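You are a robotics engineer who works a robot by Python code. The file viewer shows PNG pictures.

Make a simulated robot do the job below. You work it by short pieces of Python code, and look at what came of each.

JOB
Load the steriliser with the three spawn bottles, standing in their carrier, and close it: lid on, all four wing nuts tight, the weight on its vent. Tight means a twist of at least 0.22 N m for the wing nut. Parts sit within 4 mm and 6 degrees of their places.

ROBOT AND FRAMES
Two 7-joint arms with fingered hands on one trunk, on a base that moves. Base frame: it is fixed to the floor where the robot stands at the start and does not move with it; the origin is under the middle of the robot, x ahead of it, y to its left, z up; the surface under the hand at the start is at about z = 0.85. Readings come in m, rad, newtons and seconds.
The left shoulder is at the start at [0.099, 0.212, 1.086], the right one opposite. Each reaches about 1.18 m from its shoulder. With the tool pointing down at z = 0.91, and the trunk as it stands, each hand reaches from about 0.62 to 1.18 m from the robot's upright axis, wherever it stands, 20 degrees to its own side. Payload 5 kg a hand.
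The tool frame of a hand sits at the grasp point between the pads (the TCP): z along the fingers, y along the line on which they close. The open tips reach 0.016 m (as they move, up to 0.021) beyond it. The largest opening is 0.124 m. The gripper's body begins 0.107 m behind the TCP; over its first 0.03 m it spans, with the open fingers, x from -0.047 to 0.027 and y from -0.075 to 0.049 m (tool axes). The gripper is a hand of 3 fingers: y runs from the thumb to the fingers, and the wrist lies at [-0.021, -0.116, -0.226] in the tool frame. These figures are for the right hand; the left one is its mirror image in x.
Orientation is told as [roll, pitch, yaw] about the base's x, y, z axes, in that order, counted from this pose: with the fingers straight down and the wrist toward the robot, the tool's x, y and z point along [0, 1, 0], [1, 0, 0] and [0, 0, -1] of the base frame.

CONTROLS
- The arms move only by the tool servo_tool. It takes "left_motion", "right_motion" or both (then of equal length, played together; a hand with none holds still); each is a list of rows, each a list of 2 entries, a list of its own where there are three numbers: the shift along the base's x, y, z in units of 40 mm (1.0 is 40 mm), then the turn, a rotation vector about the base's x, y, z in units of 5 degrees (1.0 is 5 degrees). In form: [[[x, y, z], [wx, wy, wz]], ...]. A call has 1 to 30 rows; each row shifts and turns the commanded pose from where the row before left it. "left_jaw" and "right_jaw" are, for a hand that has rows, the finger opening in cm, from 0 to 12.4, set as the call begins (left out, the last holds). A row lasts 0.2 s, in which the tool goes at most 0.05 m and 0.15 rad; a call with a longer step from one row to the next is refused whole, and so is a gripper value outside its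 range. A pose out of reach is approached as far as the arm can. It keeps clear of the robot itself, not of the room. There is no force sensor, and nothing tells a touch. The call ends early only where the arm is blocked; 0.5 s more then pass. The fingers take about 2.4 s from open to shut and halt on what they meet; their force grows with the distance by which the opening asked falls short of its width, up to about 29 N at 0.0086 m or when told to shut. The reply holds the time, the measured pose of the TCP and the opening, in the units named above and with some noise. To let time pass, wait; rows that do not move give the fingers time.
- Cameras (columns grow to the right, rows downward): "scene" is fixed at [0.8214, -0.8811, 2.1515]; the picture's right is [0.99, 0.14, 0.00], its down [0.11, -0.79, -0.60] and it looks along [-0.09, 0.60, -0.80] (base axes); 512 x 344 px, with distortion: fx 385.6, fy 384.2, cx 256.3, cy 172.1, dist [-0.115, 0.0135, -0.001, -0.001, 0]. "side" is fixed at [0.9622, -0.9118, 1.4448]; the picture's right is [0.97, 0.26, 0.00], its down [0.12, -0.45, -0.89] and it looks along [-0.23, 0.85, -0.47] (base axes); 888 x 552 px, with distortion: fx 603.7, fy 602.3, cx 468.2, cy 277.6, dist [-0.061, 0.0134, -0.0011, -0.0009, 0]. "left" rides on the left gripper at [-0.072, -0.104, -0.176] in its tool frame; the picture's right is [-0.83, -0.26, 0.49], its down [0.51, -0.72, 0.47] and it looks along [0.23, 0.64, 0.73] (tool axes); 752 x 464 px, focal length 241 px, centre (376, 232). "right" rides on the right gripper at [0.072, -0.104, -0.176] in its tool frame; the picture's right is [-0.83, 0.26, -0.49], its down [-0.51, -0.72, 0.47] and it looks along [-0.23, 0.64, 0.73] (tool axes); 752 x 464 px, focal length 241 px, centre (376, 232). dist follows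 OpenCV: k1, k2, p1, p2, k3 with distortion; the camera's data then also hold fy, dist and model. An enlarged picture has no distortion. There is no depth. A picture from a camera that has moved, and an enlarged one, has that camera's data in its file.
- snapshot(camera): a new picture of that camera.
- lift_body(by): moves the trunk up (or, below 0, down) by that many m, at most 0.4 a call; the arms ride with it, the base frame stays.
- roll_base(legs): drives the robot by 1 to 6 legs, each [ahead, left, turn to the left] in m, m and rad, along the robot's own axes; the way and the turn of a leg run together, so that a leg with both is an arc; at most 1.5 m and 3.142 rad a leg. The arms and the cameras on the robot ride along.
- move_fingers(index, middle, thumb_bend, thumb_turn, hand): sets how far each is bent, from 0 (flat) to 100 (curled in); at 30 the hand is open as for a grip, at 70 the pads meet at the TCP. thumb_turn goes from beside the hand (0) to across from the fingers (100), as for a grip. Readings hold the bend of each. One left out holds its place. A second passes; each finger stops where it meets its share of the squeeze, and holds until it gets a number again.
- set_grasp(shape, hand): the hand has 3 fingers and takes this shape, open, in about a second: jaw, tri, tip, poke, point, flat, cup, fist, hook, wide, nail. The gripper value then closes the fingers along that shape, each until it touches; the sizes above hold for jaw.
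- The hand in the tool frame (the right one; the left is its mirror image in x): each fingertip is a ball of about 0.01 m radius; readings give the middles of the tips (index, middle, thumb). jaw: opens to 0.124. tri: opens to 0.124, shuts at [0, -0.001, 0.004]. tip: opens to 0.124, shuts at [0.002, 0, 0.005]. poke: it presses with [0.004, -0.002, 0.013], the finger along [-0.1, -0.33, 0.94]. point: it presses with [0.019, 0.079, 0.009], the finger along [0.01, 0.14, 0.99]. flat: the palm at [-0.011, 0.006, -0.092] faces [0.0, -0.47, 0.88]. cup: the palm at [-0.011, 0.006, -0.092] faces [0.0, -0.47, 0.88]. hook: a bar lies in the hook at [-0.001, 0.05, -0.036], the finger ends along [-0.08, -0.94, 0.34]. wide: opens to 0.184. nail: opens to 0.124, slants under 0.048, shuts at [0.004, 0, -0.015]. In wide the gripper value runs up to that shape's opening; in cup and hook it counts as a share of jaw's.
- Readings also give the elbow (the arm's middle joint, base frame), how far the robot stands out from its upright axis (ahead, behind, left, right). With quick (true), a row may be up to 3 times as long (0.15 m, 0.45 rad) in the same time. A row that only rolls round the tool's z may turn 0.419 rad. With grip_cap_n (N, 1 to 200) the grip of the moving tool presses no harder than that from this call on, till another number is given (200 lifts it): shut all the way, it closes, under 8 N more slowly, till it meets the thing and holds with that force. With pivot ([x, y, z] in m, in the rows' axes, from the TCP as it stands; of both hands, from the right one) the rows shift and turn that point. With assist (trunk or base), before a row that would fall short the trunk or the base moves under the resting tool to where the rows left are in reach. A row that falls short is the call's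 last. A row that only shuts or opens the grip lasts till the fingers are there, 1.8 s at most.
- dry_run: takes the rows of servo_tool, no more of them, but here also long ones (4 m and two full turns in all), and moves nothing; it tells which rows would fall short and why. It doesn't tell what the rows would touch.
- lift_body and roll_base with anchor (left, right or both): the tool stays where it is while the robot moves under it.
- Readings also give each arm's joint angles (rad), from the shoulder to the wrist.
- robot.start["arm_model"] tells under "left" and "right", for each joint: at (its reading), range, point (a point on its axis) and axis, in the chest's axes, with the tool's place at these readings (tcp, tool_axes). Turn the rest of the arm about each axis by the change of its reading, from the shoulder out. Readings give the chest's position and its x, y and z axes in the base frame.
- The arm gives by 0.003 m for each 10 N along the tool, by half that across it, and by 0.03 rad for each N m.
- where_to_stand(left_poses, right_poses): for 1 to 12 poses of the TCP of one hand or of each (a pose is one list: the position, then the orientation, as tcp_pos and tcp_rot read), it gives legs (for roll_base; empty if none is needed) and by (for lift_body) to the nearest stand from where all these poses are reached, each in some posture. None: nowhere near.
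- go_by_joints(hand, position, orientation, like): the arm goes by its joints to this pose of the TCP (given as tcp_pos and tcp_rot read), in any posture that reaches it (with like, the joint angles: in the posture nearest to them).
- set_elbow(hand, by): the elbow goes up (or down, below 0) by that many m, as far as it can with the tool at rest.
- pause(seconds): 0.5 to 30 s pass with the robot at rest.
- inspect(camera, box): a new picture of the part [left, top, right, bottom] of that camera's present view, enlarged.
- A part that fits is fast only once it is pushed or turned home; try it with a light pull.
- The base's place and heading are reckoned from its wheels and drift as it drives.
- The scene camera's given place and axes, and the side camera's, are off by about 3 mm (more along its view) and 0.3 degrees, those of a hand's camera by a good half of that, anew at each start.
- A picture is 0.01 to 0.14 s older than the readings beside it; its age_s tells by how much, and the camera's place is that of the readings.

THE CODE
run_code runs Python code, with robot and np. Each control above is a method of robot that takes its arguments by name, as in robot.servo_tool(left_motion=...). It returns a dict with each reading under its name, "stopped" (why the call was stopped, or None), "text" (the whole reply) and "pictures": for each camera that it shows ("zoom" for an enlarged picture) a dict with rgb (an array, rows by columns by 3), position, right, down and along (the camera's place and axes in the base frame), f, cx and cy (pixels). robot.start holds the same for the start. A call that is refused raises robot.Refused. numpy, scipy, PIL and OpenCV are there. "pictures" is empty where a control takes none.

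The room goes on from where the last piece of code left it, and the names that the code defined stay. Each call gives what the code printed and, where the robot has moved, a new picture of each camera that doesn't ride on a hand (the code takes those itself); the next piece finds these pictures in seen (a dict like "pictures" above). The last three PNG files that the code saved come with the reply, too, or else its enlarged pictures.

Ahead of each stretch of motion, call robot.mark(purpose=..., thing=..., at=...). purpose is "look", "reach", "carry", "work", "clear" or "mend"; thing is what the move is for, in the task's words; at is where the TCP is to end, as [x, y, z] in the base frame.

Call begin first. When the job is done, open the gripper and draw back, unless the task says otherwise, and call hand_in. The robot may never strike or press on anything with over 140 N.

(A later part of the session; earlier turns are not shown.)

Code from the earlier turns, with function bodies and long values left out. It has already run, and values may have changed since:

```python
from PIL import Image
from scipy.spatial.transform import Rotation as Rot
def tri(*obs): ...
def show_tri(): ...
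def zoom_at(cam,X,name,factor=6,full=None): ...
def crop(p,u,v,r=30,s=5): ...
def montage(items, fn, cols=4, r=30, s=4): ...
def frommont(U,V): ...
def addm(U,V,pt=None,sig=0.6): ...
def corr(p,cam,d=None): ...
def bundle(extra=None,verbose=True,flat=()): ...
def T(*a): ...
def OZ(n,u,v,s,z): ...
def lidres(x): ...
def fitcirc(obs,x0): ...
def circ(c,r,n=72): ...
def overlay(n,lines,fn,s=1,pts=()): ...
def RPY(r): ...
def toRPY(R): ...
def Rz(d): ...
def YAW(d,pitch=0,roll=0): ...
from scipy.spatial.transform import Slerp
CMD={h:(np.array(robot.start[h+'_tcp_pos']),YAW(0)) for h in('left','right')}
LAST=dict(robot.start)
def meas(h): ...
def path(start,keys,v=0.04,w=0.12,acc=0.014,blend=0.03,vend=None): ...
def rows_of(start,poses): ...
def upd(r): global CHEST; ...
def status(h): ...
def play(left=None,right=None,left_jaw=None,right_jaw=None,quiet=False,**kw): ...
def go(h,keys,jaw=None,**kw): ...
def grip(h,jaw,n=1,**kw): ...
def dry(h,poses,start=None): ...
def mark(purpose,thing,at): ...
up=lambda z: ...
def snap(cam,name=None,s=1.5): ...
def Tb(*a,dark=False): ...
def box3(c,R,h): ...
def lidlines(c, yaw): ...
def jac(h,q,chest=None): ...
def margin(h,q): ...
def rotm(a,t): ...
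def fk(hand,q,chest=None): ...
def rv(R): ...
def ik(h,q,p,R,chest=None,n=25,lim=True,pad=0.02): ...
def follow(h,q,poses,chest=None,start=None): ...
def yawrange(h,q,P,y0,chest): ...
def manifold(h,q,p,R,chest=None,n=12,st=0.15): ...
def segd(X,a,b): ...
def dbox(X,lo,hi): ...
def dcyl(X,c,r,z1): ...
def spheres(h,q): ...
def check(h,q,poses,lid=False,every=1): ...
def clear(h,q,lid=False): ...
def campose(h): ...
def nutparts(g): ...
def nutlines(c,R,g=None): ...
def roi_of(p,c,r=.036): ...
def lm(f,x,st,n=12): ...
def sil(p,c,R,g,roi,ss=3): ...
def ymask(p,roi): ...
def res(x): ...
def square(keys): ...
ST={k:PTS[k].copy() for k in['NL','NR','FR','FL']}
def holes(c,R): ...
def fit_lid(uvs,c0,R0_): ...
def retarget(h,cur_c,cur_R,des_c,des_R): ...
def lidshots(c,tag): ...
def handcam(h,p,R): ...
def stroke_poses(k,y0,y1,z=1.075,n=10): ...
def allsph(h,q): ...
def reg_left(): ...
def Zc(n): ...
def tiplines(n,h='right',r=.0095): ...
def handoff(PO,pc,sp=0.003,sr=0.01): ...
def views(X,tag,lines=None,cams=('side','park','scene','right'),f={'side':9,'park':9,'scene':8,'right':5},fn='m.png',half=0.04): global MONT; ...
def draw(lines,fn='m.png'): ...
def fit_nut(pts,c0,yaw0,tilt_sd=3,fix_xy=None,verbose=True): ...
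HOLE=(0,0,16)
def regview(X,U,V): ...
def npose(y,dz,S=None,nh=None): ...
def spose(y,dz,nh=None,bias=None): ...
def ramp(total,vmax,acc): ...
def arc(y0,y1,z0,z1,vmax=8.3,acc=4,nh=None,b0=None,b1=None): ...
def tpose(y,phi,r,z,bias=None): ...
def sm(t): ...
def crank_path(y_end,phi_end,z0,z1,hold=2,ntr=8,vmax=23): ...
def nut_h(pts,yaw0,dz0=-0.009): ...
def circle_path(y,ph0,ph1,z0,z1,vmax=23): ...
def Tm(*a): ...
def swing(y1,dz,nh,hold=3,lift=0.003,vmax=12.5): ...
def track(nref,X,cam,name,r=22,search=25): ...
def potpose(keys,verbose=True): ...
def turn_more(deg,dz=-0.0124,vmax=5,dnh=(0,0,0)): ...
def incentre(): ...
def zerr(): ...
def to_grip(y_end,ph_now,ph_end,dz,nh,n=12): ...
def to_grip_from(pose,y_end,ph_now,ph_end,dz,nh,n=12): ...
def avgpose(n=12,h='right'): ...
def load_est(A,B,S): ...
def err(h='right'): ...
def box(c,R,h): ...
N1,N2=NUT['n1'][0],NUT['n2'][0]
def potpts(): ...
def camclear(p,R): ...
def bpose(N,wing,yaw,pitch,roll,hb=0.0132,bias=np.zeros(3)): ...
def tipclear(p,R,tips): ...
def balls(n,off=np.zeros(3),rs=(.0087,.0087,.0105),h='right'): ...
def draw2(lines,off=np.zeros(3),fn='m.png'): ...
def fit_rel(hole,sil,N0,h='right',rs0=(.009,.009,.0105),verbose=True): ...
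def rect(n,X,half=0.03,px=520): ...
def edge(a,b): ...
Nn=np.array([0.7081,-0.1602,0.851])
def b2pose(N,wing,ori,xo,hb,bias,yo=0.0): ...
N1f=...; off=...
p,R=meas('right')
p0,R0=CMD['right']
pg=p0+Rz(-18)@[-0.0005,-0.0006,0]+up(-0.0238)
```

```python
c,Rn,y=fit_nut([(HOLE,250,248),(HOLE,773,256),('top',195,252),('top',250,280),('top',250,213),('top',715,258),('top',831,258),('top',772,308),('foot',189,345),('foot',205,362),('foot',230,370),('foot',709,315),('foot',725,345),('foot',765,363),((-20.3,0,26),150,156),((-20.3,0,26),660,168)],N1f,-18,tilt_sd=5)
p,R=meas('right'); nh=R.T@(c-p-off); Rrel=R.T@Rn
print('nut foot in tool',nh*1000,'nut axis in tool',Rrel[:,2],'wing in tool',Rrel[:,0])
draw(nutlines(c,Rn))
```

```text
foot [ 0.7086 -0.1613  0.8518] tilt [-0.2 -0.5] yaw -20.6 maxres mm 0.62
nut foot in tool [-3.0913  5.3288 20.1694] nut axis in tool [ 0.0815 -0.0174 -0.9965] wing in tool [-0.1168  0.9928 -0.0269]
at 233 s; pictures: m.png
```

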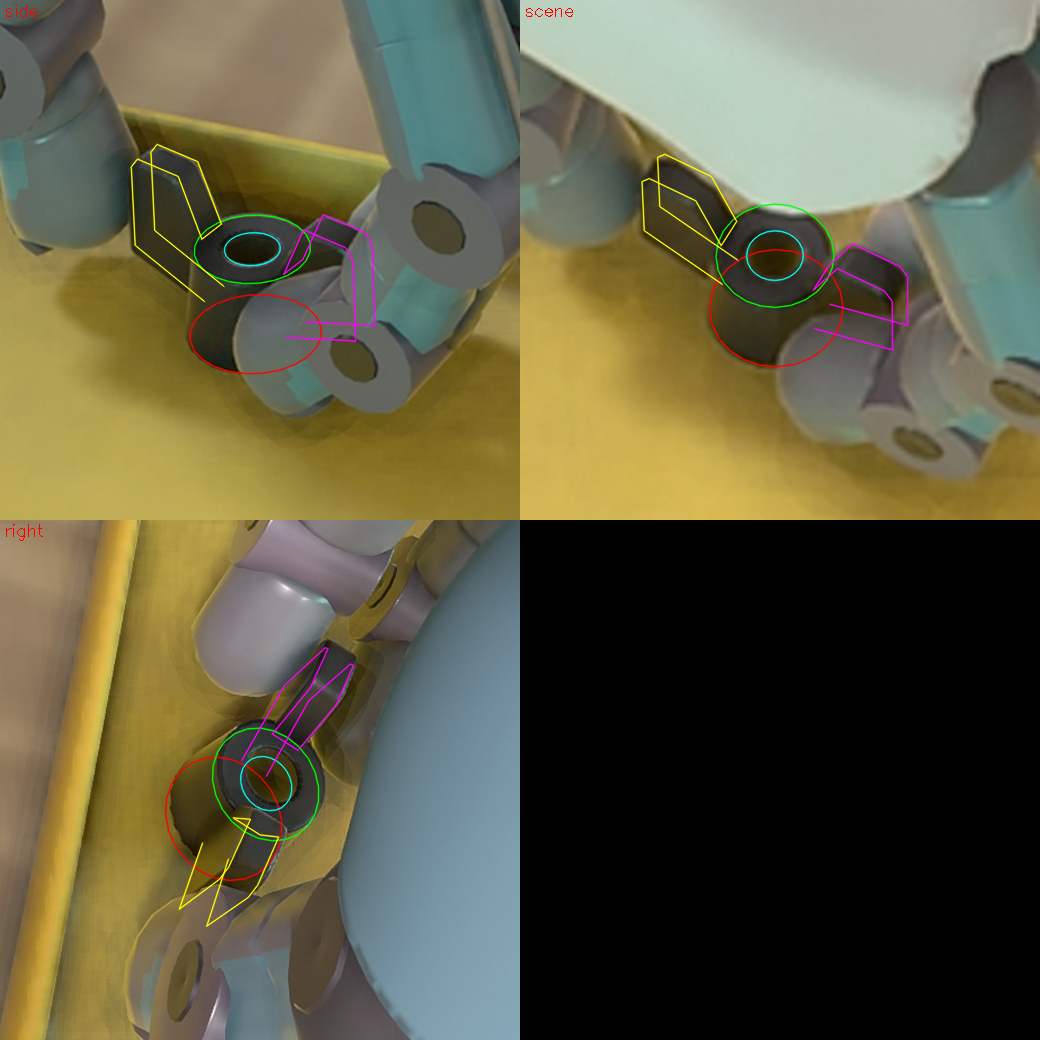

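```python
NHb=nh.copy(); RREL=Rrel.copy()
x,STn=potpose(['FR','NL']); ST.update(STn)
S_=ST['NL'].copy(); BIAS=np.array([0.0015,-0.001,-0.001])
def npose(w,dz,bias=None):
    b=BIAS if bias is None else bias; R=Rz(w)@RREL.T; return S_+up(dz)-R@NHb-b,R
ph,Rh=npose(58,0.011); p0,R0=CMD['right']
keys=[(p0+[0,-0.003,0.035],R0,0.02,0.02),(np.array([0.685,-0.15,1.06]),npose(5,0)[1],0.042,0.04),(np.array([0.668,-0.08,1.14]),npose(25,0)[1],0.042,0.04),(np.array([0.648,0.14,1.135]),Rh,0.042,0.03),(ph+up(0.02),Rh,0.028,0.015),(ph,Rh,0.012)]
P=path(CMD['right'],keys,acc=0.011); print(len(P),ph,np.degrees(toRPY(Rh)))
qs=check('right',np.array(LAST['right_joint angles']),P+[npose(w,-0.009) for w in(58,45,30,13)],lid=False)
print([float(round(camclear(*x),3)) for x in P])
print([float(round(tipclear(*x,list(LAST['right_fingertips'])+[NHb-[0,0,.01],[.01,.04,-.008],[-.016,.04,-.008]]),3)) for x in P])
mark('carry','third wing nut',npose(58,-0.009)[0])
play(right=P)
print(LAST['right_fingertips'])
views(S_+up(0.012),'NLh')
Image.fromarray(MONT).save('a.png'); draw(nutlines(S_+up(0.011),Rz(58))+[circ(S_,.003,16)])
```

```text
pot shift mm,deg [ 0.2445 -7.2423  1.2726] res 0.15 4
19 [0.6418 0.1765 1.096 ] [ 4.674   0.9989 64.8104]
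right ik err 0.0001 margin 0.249 {'shelf': 0.2, 'table': 0.166, 'pot': 0.005} qend [ 2.7179  0.338  -1.6277  1.907   1.4798 -1.2537  1.335 ] elbow [ 0.5045 -0.3361  1.3044]
[0.02, 0.026, 0.038, 0.064, 0.104, 0.146, 0.181, 0.207, 0.231, 0.241, 0.24, 0.241, 0.245, 0.249, 0.252, 0.252, 0.245, 0.235, 0.228]
[0.103, 0.104, 0.103, 0.099, 0.091, 0.079, 0.067, 0.061, 0.066, 0.059, 0.048, 0.046, 0.061, 0.068, 0.061, 0.051, 0.042, 0.031, 0.024]
t=237.7 right pos [0.6432 0.1752 1.0964] rpy [ 4.6  1.  64.9] err mm [ 1.4 -1.3  0.4] deg [-0.04 -0.02  0.11] w 0.0168 bend [67.0, 69.0, 59.0, 100.0] q [2.519, 0.398, -1.445, 1.765, 1.794, -1.127, 0.326] elbow [0.5299, -0.3645, 1.2297] stopped None
[[0.0091, 0.0135, 0.0048], [-0.015, 0.0122, 0.0049], [-0.0003, -0.0281, 0.0027]]
at 238 s; pictures: scene, side, a.png, m.png
```

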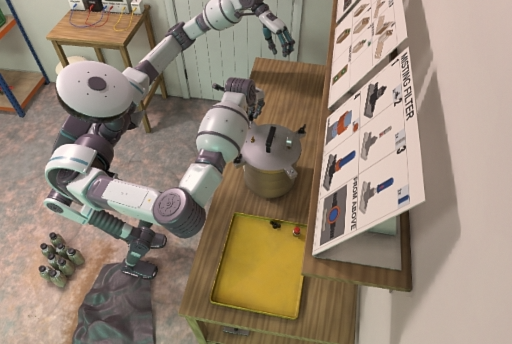

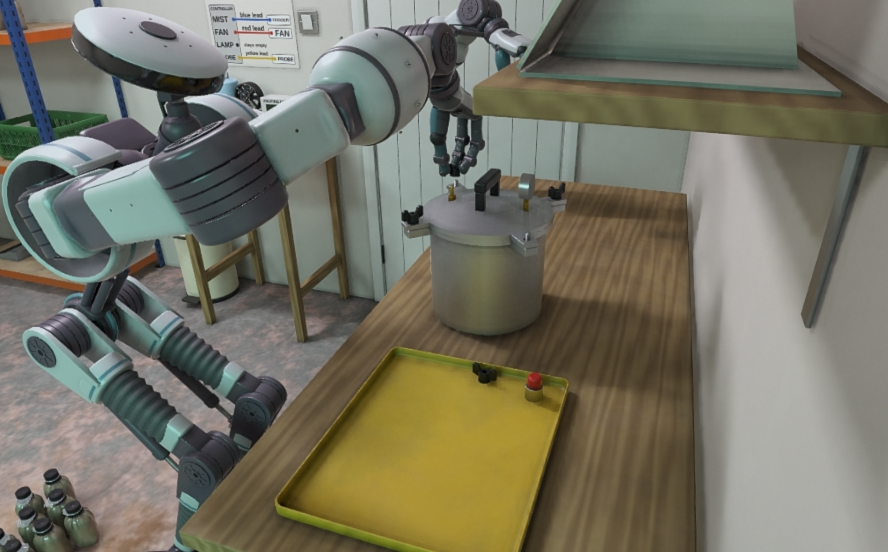

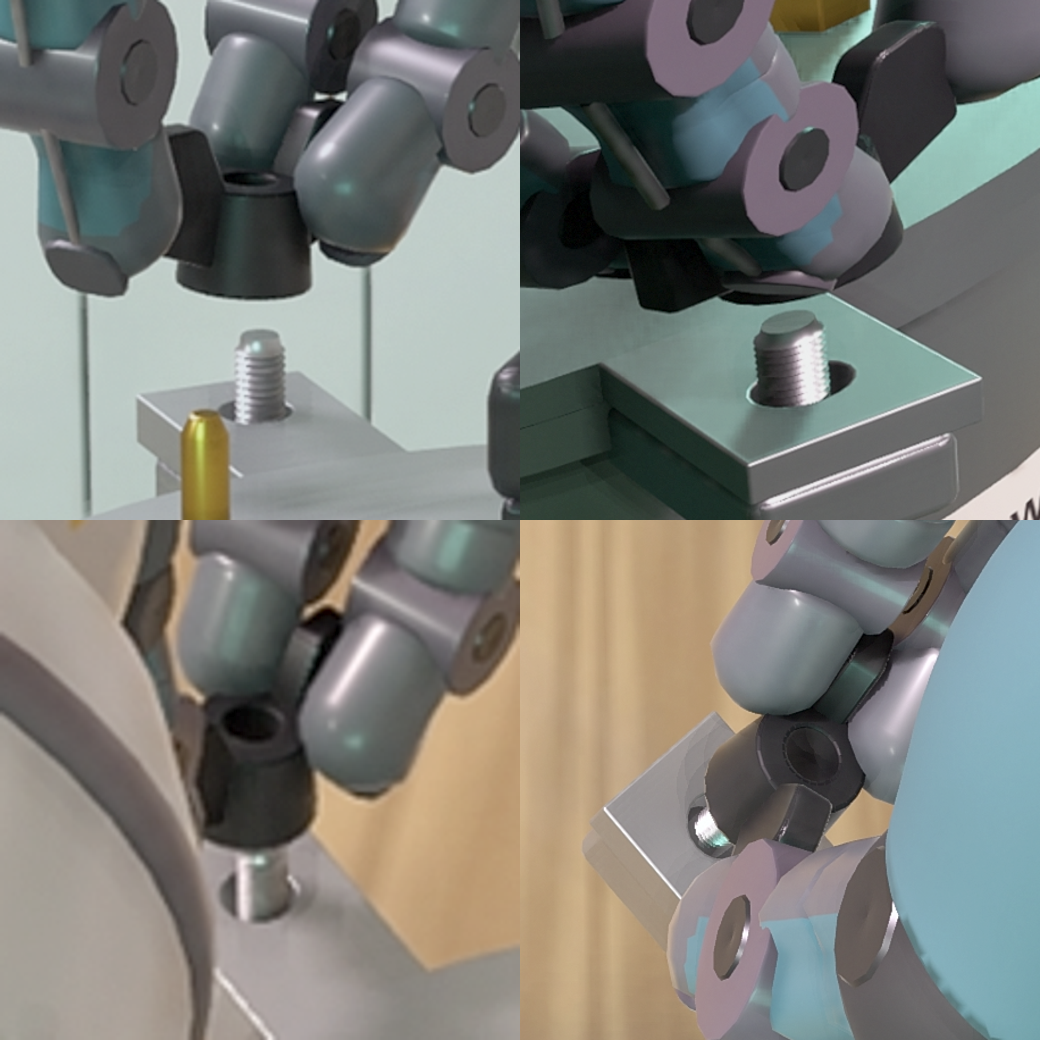

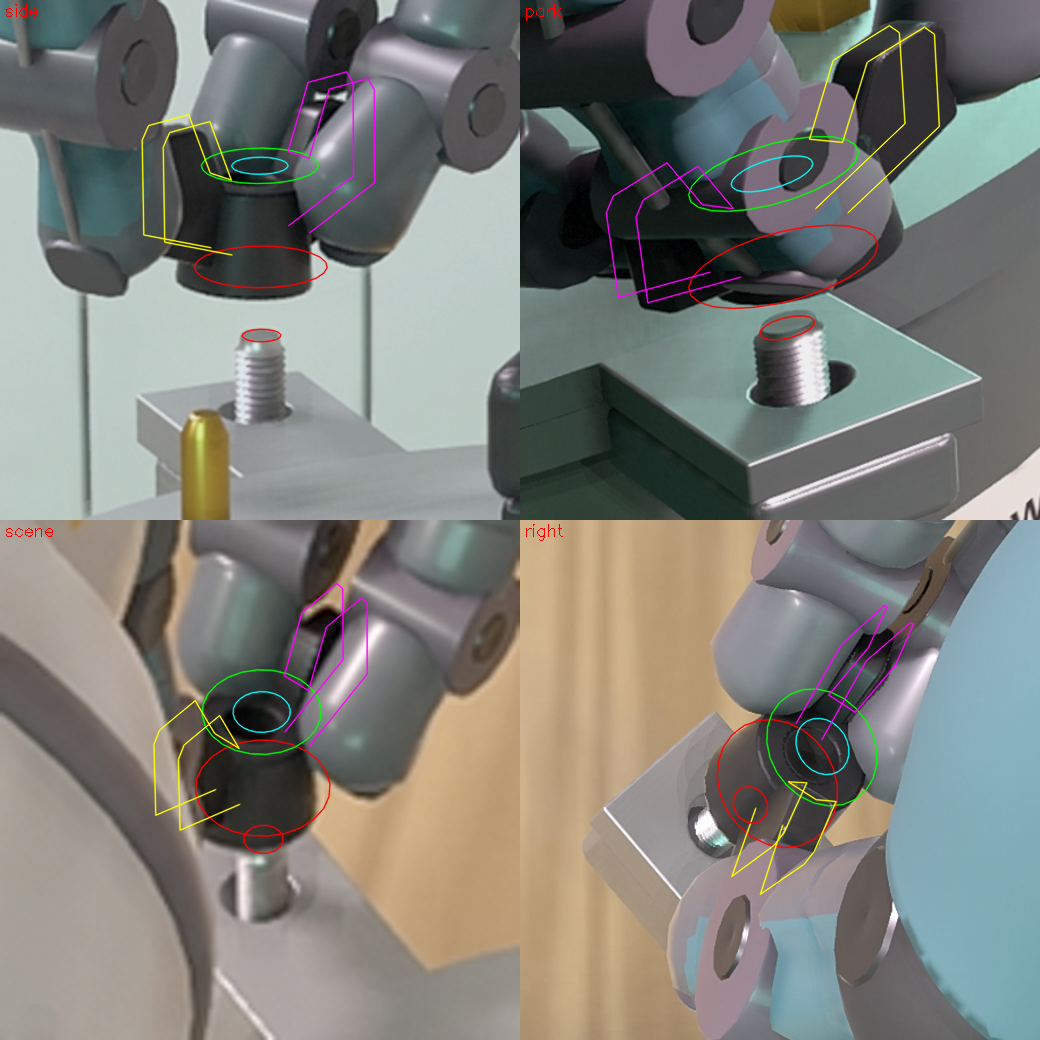

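```python
regview(S_,260,336); regview(S_,787,321)
c,Rn,y=fit_nut([(HOLE,249,180),(HOLE,253,723),('top',250,195),('top',300,730),('top',255,762),('foot',177,278),('foot',190,291),('foot',215,297),('foot',245,299),('foot',280,297),('foot',305,290),('foot',312,282),
 ('foot',225,843),('foot',255,850),('foot',290,842),('foot',312,820),('foot',316,800),('foot',903,235),('foot',895,255),('foot',868,280),('foot',760,303),((-20.3,0,26),180,128),((-20.3,0,26),905,25),((20.3,0,26),325,101),((20.3,0,26),328,613)],S_+up(.009),68,tilt_sd=6)
print((c-S_)*1000)
draw(nutlines(c,Rn)+[circ(S_,.003,16)])
```

```text
foot [0.6448 0.1769 1.0723] tilt [-7.4  1.1] yaw 67.2 maxres mm 1.98
[-1.9171 -2.4287  8.7706]
at 238 s; pictures: m.png
```

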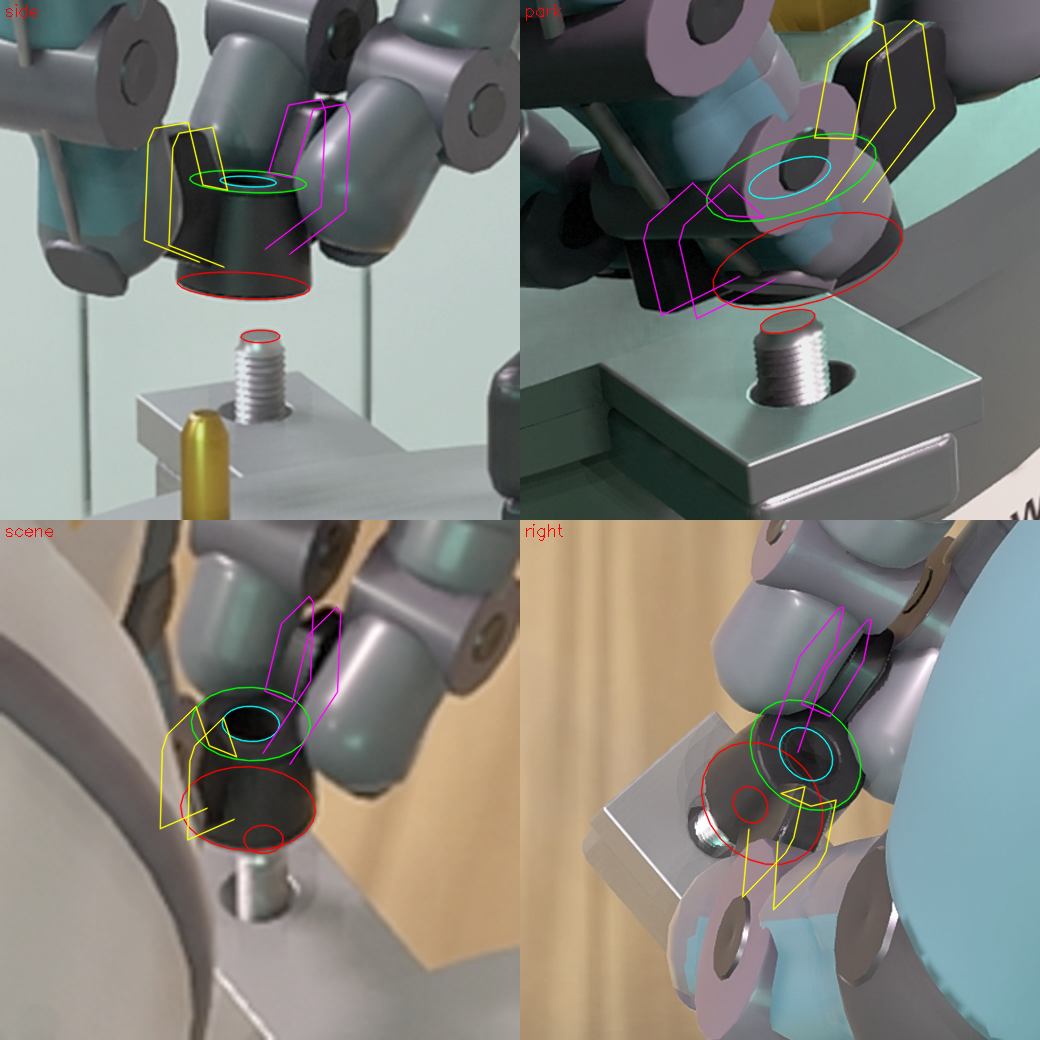

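```python
base=[(HOLE,249,180),(HOLE,253,723),('top',250,195),('top',300,730),('top',255,762),('foot',177,278),('foot',190,291),('foot',215,297),('foot',245,299),('foot',280,297),('foot',305,290),('foot',312,282),
 ('foot',225,843),('foot',255,850),('foot',290,842),('foot',312,820),('foot',316,800),('foot',903,235),('foot',895,255),('foot',868,280),('foot',760,303)]
c,Rn,y=fit_nut(base,S_+up(.009),58,tilt_sd=8)
for it in range(2):
    regview(c+Rn@[0,0,.016],812,753)
    c,Rn,y=fit_nut(base+[(HOLE,812,753),('foot',706,785),('foot',712,758),('foot',735,733),('top',758,745),('top',864,775),('top',790,712),((20.3,0,26),877,634),((-12.2,0,26),817,792),((21.6,0,9.2),655,307)],c,58,tilt_sd=8)
print((c-S_)*1000)
draw(nutlines(c,Rn)+[circ(S_,.003,16)])
```

```text
foot [0.6448 0.1776 1.0726] tilt [-3.7  0.4] yaw 44.6 maxres mm 1.07
foot [0.6447 0.1774 1.0725] tilt [-3.8  1.3] yaw 58.9 maxres mm 1.75
foot [0.6447 0.1772 1.0726] tilt [-3.9  1.3] yaw 58.8 maxres mm 1.85
[-2.077  -2.1716  9.0581]
at 238 s; pictures: m.png
```

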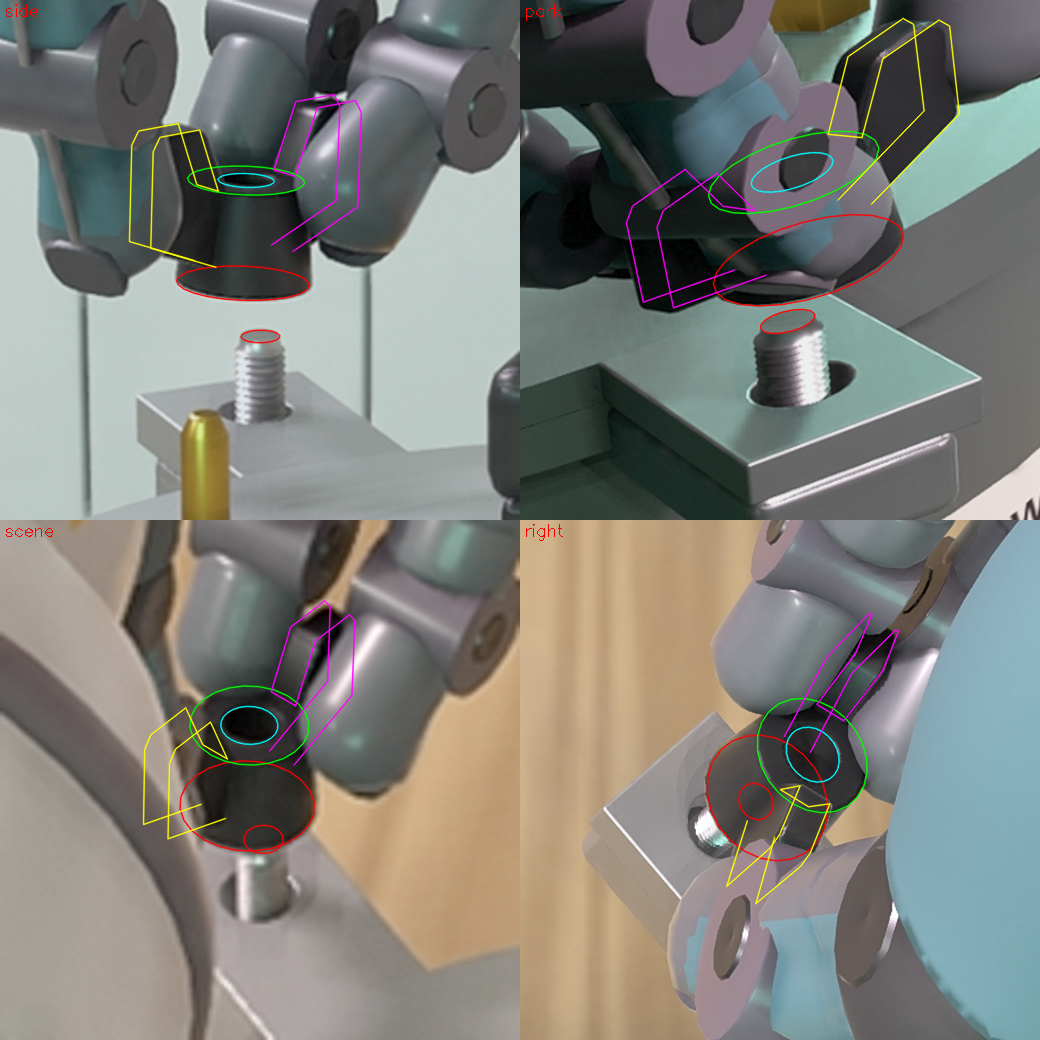

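```python
Rn=Rot.from_rotvec(np.radians([-5.0,2.3,0])).as_matrix()@Rz(59); c=S_+np.array([-2.0,-2.2,9.0])/1000
def setrel(c,Rn):
    global NHb,RREL
    p,R=CMD['right']; RREL=R.T@Rn; NHb=R.T@(c-p-BIAS); print('NHb',NHb*1000,'axis',RREL[:,2].round(3))
setrel(c,Rn)
pa,Ra=npose(59,0.0035); print(np.degrees(toRPY(Ra)),(pa-CMD['right'][0])*1000)
p0,R0=CMD['right']; sl=Slerp([0,1],Rot.from_matrix([R0,Ra]))
play(right=[(p0+(pa-p0)*np.array([a,a,b]),sl(a).as_matrix()) for a,b in((.35,.2),(.8,.6),(1,1))])
print(LAST['right_fingertips'])
views(S_+up(0.008),'NLi',half=0.032)
Image.fromarray(MONT).save('a.png'); draw(nutlines(S_+up(0.0035),Rz(59))+[circ(S_,.003,16),circ(S_+up(-.008),.004,16)])
```

```text
NHb [-2.3877  2.5221 22.283 ] axis [ 0.082  0.079 -0.994]
[ 4.7208 -4.5045 64.8089] [ 1.1045  0.2533 -5.8074]
t=238.7 right pos [0.6444 0.1766 1.091 ] rpy [ 4.8 -4.6 64.9] err mm [ 1.5 -0.1  0.9] deg [ 0.09 -0.    0.05] w 0.0168 bend [67.0, 69.0, 59.0, 100.0] q [2.482, 0.443, -1.431, 1.826, 1.731, -1.035, 0.351] elbow [0.526, -0.3843, 1.2112] stopped None
[[0.0091, 0.0135, 0.0048], [-0.015, 0.0122, 0.0049], [-0.0003, -0.0281, 0.0027]]
at 239 s; pictures: scene, side, a.png, m.png
```

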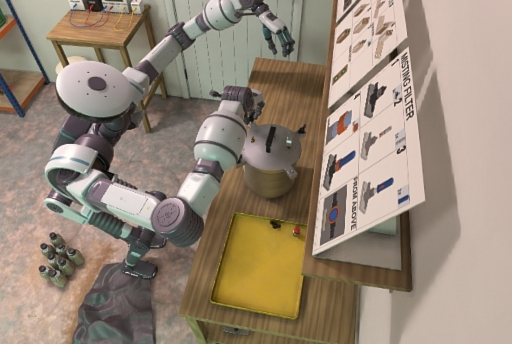

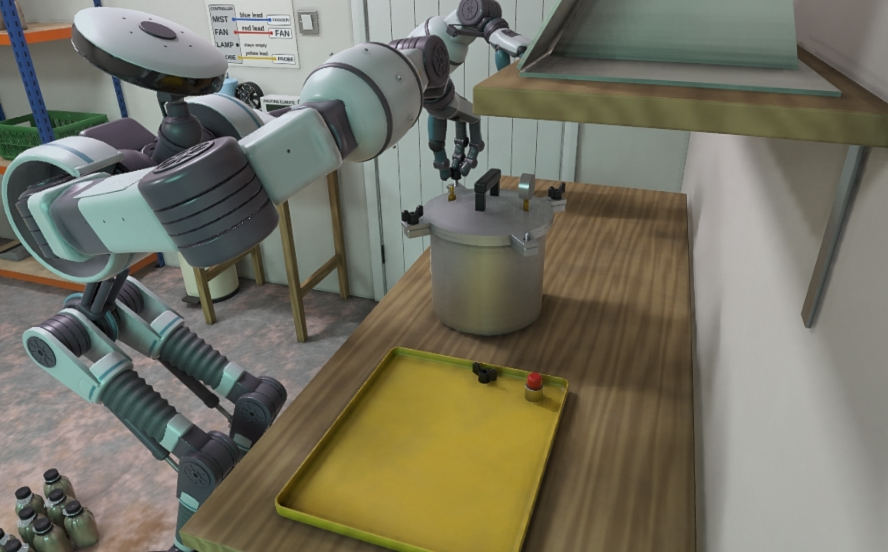

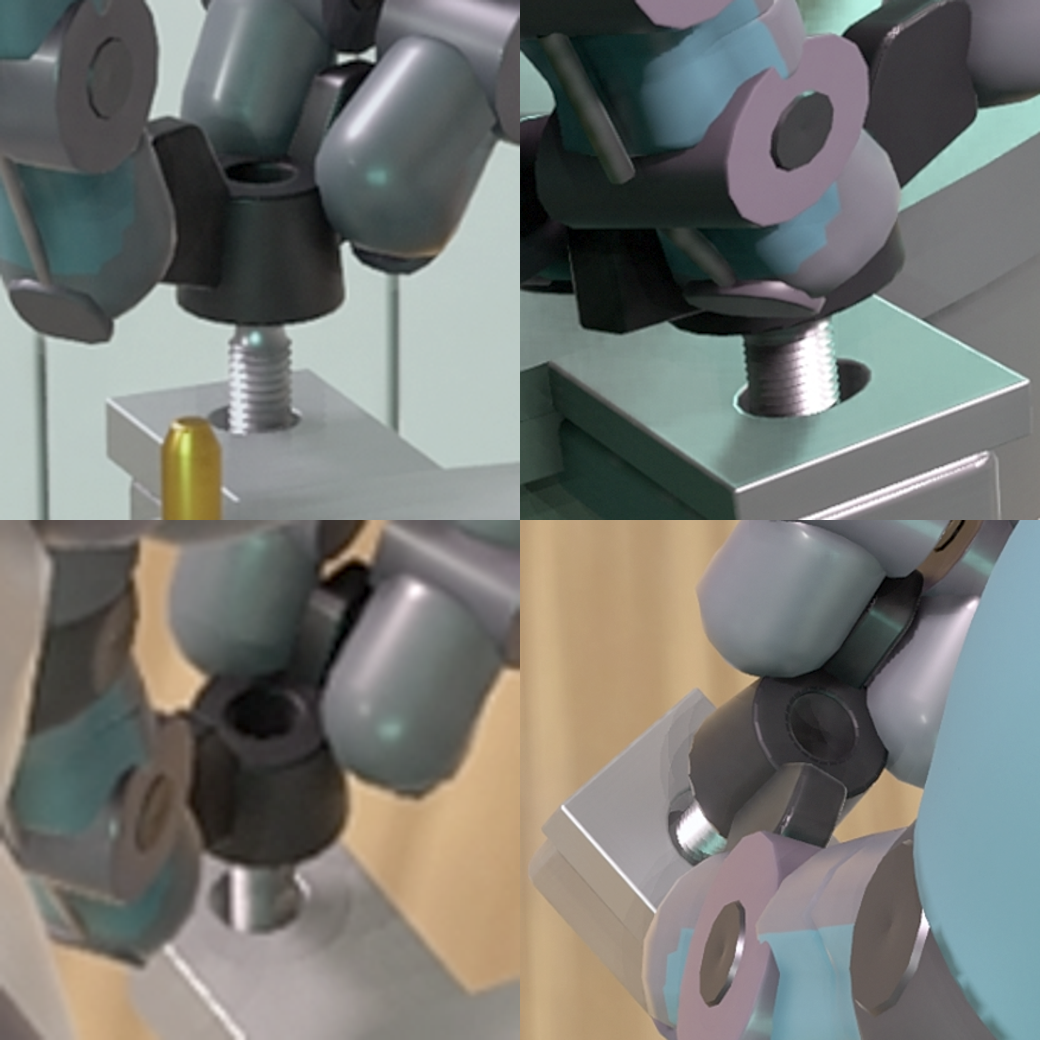

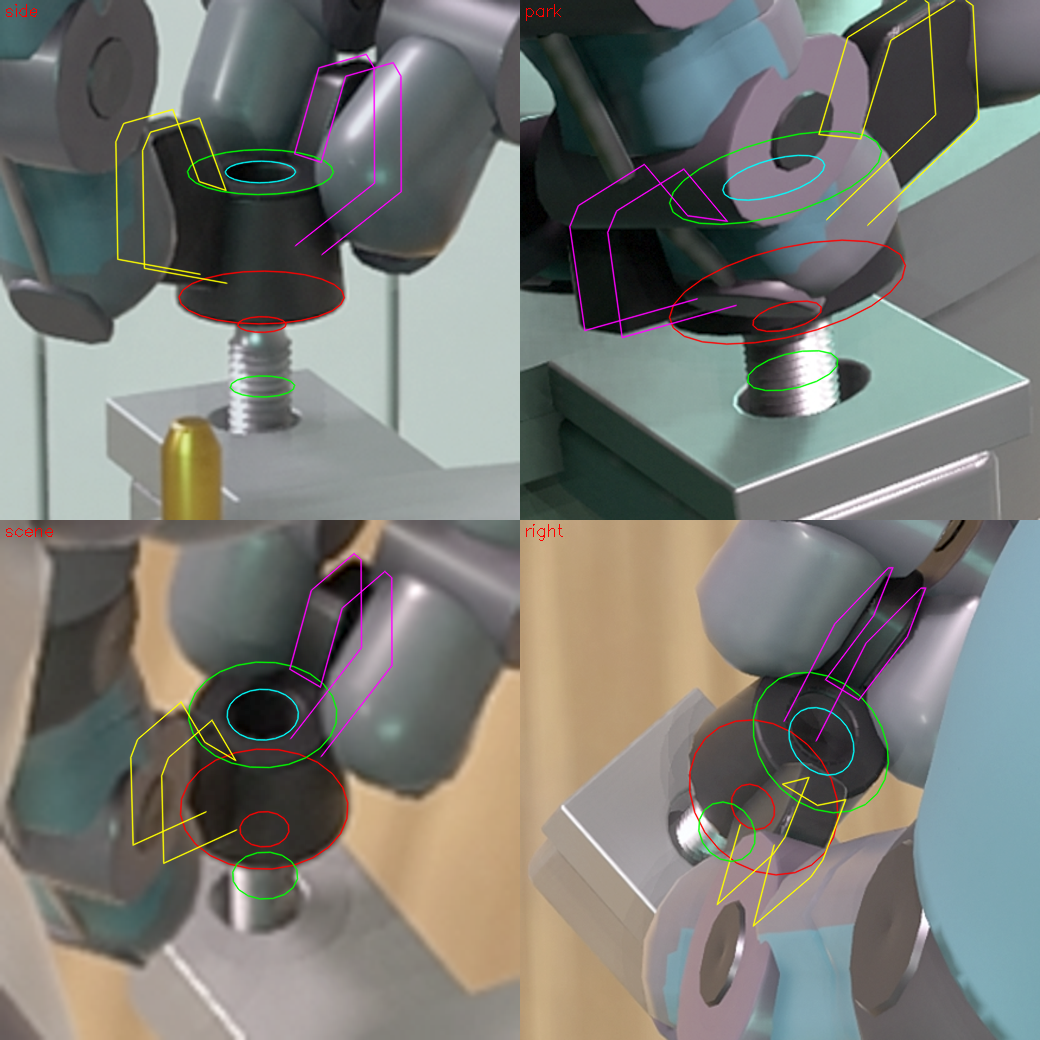

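```python
E0=err()
play(right=[npose(59,z) for z in(0.002,0.0,-0.002,-0.004,-0.005)])
print('dz err',(err()[0]-E0[0])*1000,LAST['right_fingertips'])
views(S_+up(0.002),'NLj',half=0.032,lines=nutlines(S_+up(-0.005),Rz(59)))
```

```text
t=240.1 right pos [0.6436 0.1757 1.0806] rpy [ 4.8 -4.6 64.9] err mm [ 0.7 -1.  -1. ] deg [ 0.09 -0.    0.05] w 0.0169 bend [67.0, 69.0, 59.0, 100.0] q [2.47, 0.447, -1.436, 1.836, 1.717, -1.026, 0.354] elbow [0.5279, -0.3833, 1.2063] stopped None
dz err [-0.8 -0.9 -1.9] [[0.0091, 0.0135, 0.0048], [-0.0161, 0.0107, 0.0046], [0.001, -0.027, 0.002]]
at 240 s; pictures: scene, side, m.png
```

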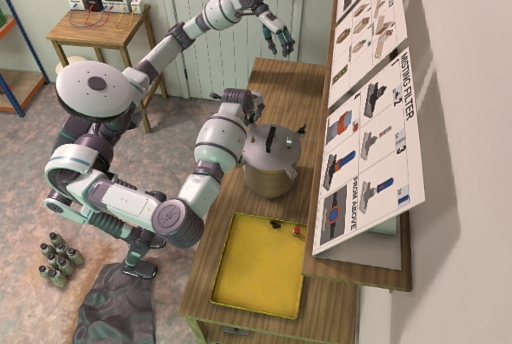

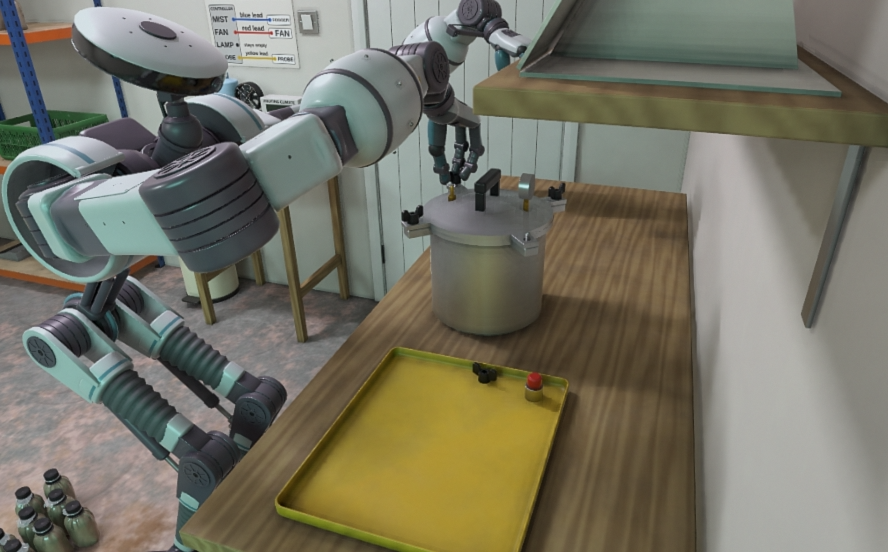

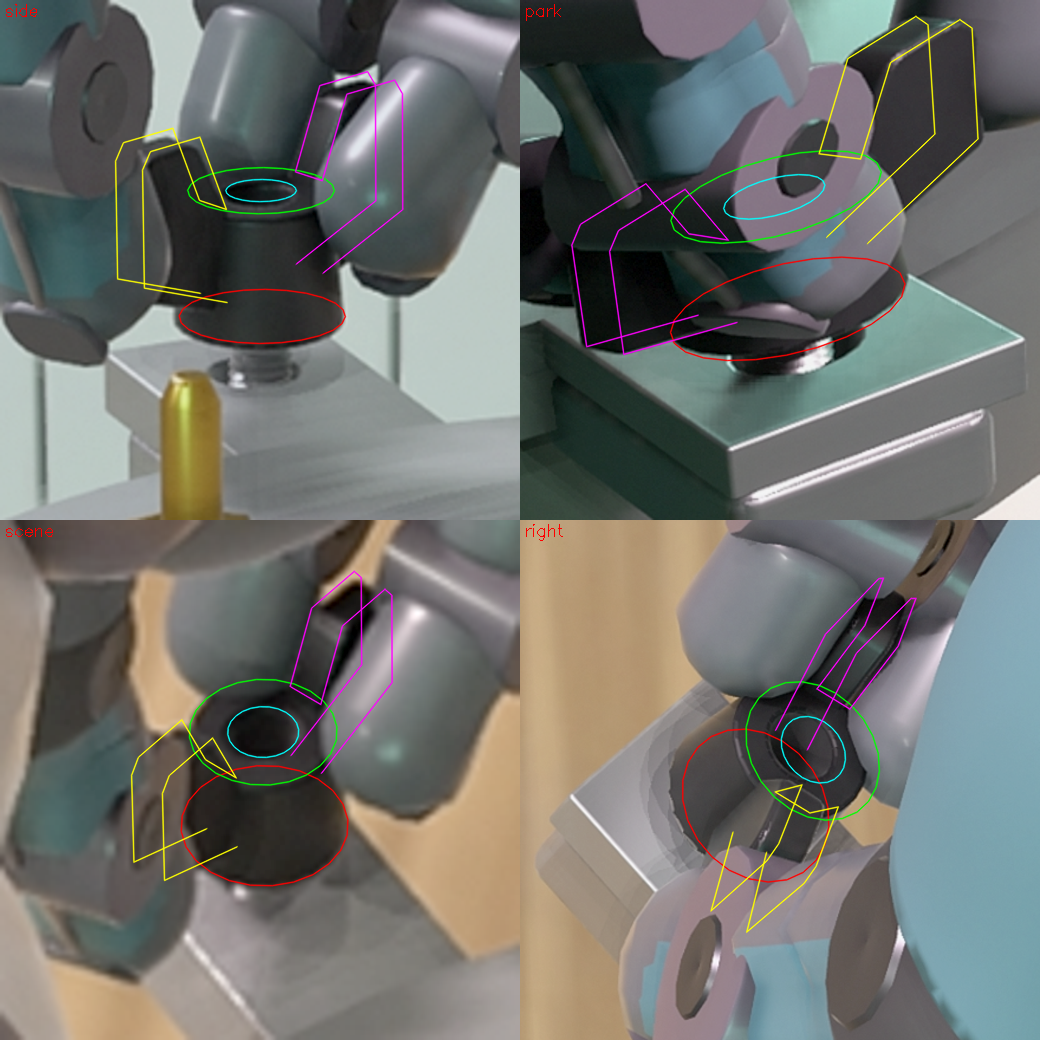

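```python
mark('work','third wing nut',npose(10,-0.009)[0])
a=[npose(59,-0.007),npose(59,-0.0085)]+[npose(59-49*f,-0.009-0.0003*f) for f in ramp(49,7,3)]
play(right=a)
print('dz err',(err()[0]-E0[0])*1000,LAST['right_fingertips'])
views(S_+up(0.002),'NLk',half=0.032,lines=nutlines(S_+up(-0.0069),Rz(10)))
```

```text
t=242.9 right pos [0.642  0.1778 1.0794] rpy [ 4.9 -4.7 15.8] err mm [ 1.  -1.9  2.1] deg [ 0.2  -0.15  0.02] w 0.0172 bend [67.0, 69.0, 59.0, 100.0] q [2.651, 0.344, -1.562, 1.97, 1.312, -1.344, 1.464] elbow [0.5169, -0.34, 1.2826] stopped None
dz err [-0.4521 -1.7959  1.2   ] [[0.0091, 0.0135, 0.0048], [-0.0151, 0.0107, 0.0046], [0.0002, -0.027, 0.003]]
at 243 s; pictures: scene, side, m.png
```

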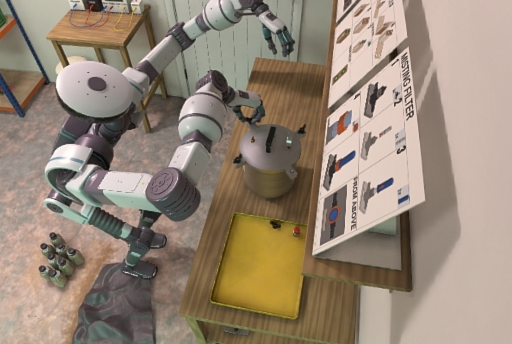

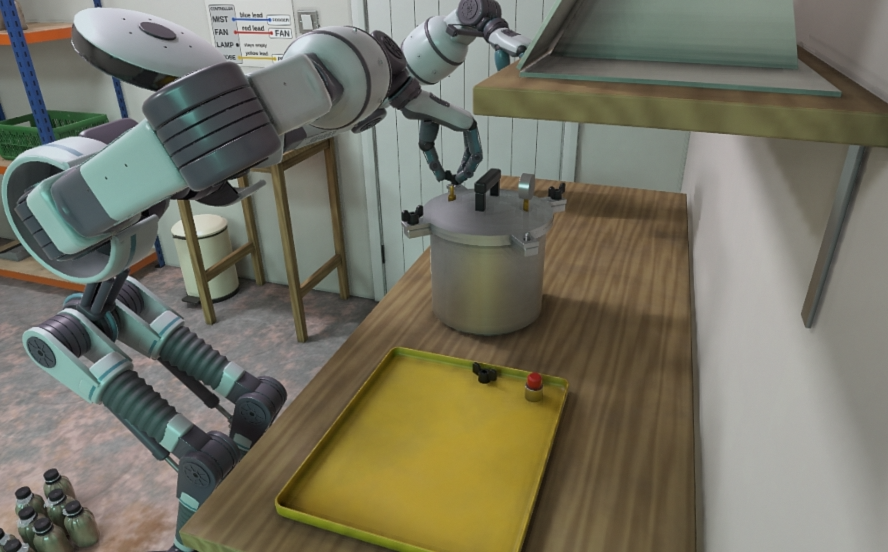

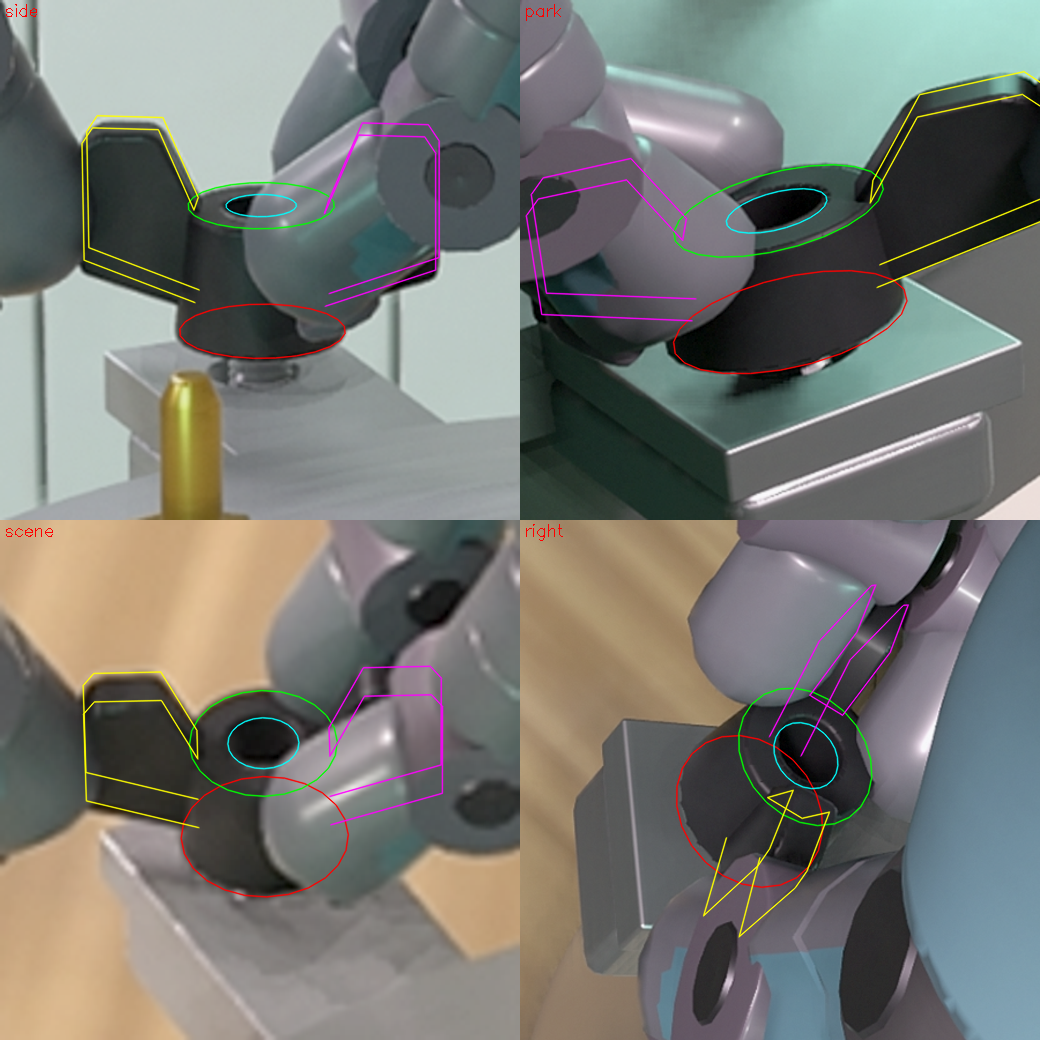

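```python
Nf,off=fit_rel([(261,205),(263,743),(806,755)],
 [(2,[(82,200),(80,235),(65,272),(35,291)]),(1,[(245,245),(250,210),(262,190),(252,280),(270,305)]),(0,[(273,180),(278,140)]),
  (2,[(86,745),(80,790),(55,835),(20,853)]),(1,[(263,815),(272,775),(295,745),(272,860),(300,888)]),(0,[(267,655),(272,620),(280,690)]),
  (0,[(688,615),(695,655),(720,688),(755,705)]),(1,[(858,740),(868,775),(890,805)]),(1-1,[(783,135),(775,112)])],S_+up(-0.0069),rs0=(.0098,.0098,.0105))
print('true-cmd (loaded)',(off+err()[0])*1000,' with free err',(off+E0[0])*1000)
p,R=meas('right')
for t in LAST['right_fingertips']: print((Rz(-10)@(p+off+R@np.array(t)-Nf)*1000).round(1))
draw2([],off)
```

```text
nut d [ 0.44 -2.52  1.33] hand true-read [ 1.99 -3.2   2.  ] cam rot [0.18 0.57 0.72] dr -0.06 rel [ 1.56 -0.68  0.67] sd [0.17 0.26 0.24] maxres 10.6
true-cmd (loaded) [ 2.9945 -5.1154  4.0561]  with free err [ 3.4466 -3.3196  2.8561]
[ 9.2  9.2 20.6]
[  9.  -15.1  18.5]
[-30.1  -3.9  18.3]
at 243 s; pictures: m.png
```

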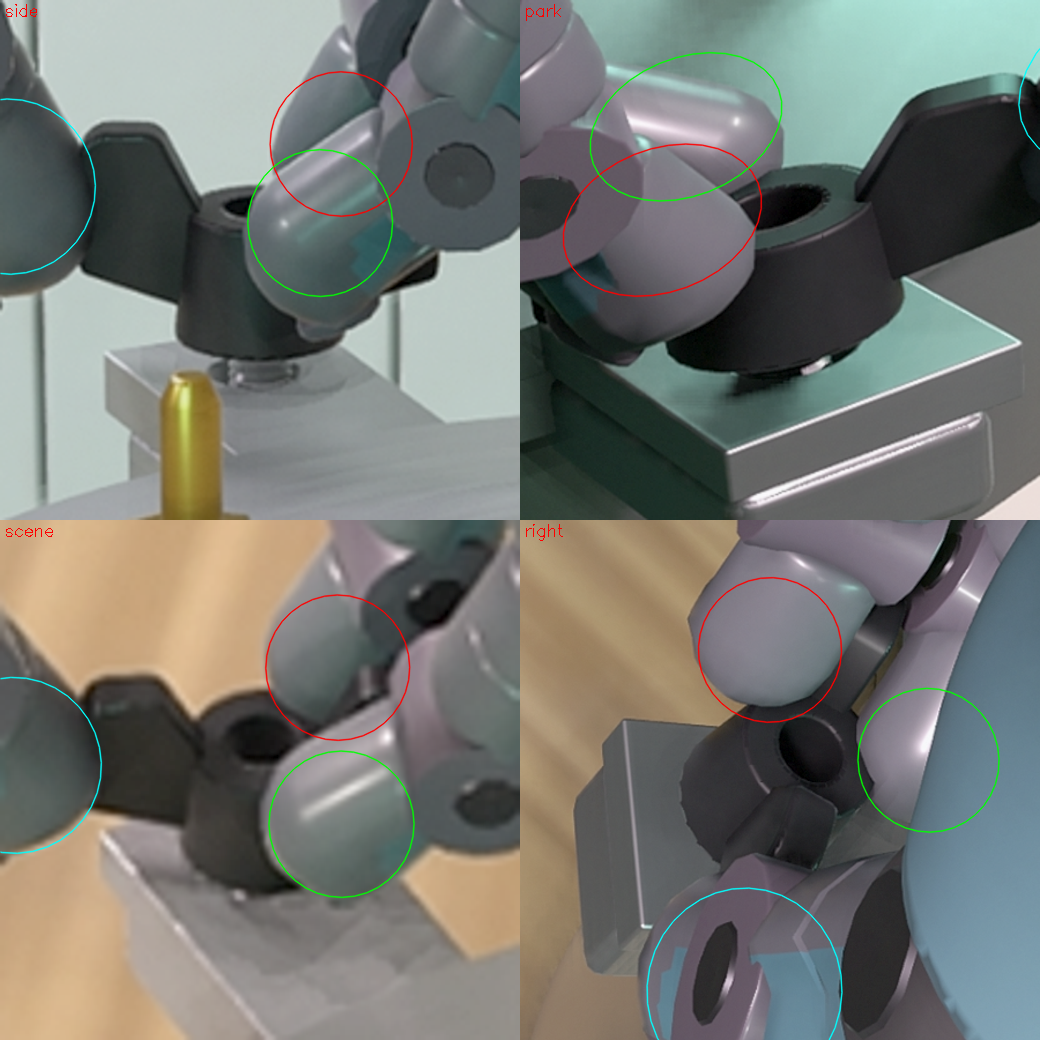

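```python
Nf,off=fit_rel([(261,205),(263,743),(806,755),(778,207)],
 [(2,[(82,200),(80,235),(65,272),(35,291)]),(1,[(245,245),(250,210),(262,190),(252,280),(270,305)]),(0,[(273,180),(278,140)]),
  (2,[(86,745),(80,790),(55,835),(20,853)]),(1,[(263,815),(272,775),(295,745),(272,860),(300,888)]),(0,[(267,655),(272,620),(280,690)]),
  (0,[(688,615),(695,655),(720,688),(755,705)]),(1,[(858,740),(868,775),(890,805)]),(1,[(783,135),(775,112)]),(0,[(754,250),(745,290),(715,325)])],S_+up(-0.0069),rs0=(.0098,.0098,.0105))
print('true-cmd (loaded)',(off+err()[0])*1000,' with free err',(off+E0[0])*1000)
p,R=meas('right')
for t in LAST['right_fingertips']: print((Rz(-10)@(p+off+R@np.array(t)-Nf)*1000).round(1))
draw2([],off)
```

```text
nut d [-0.21 -0.22 -0.04] hand true-read [ 1.16  0.52 -1.47] cam rot [0.15 0.05 0.5 ] dr -0.8 rel [ 1.37  0.74 -1.44] sd [0.16 0.23 0.22] maxres 4.2
true-cmd (loaded) [ 2.1619 -1.3929  0.5842]  with free err [ 2.6139  0.4029 -0.6158]
[ 9.3 10.6 18.5]
[  9.1 -13.7  16.4]
[-30.1  -2.5  16.2]
at 243 s; pictures: m.png
```

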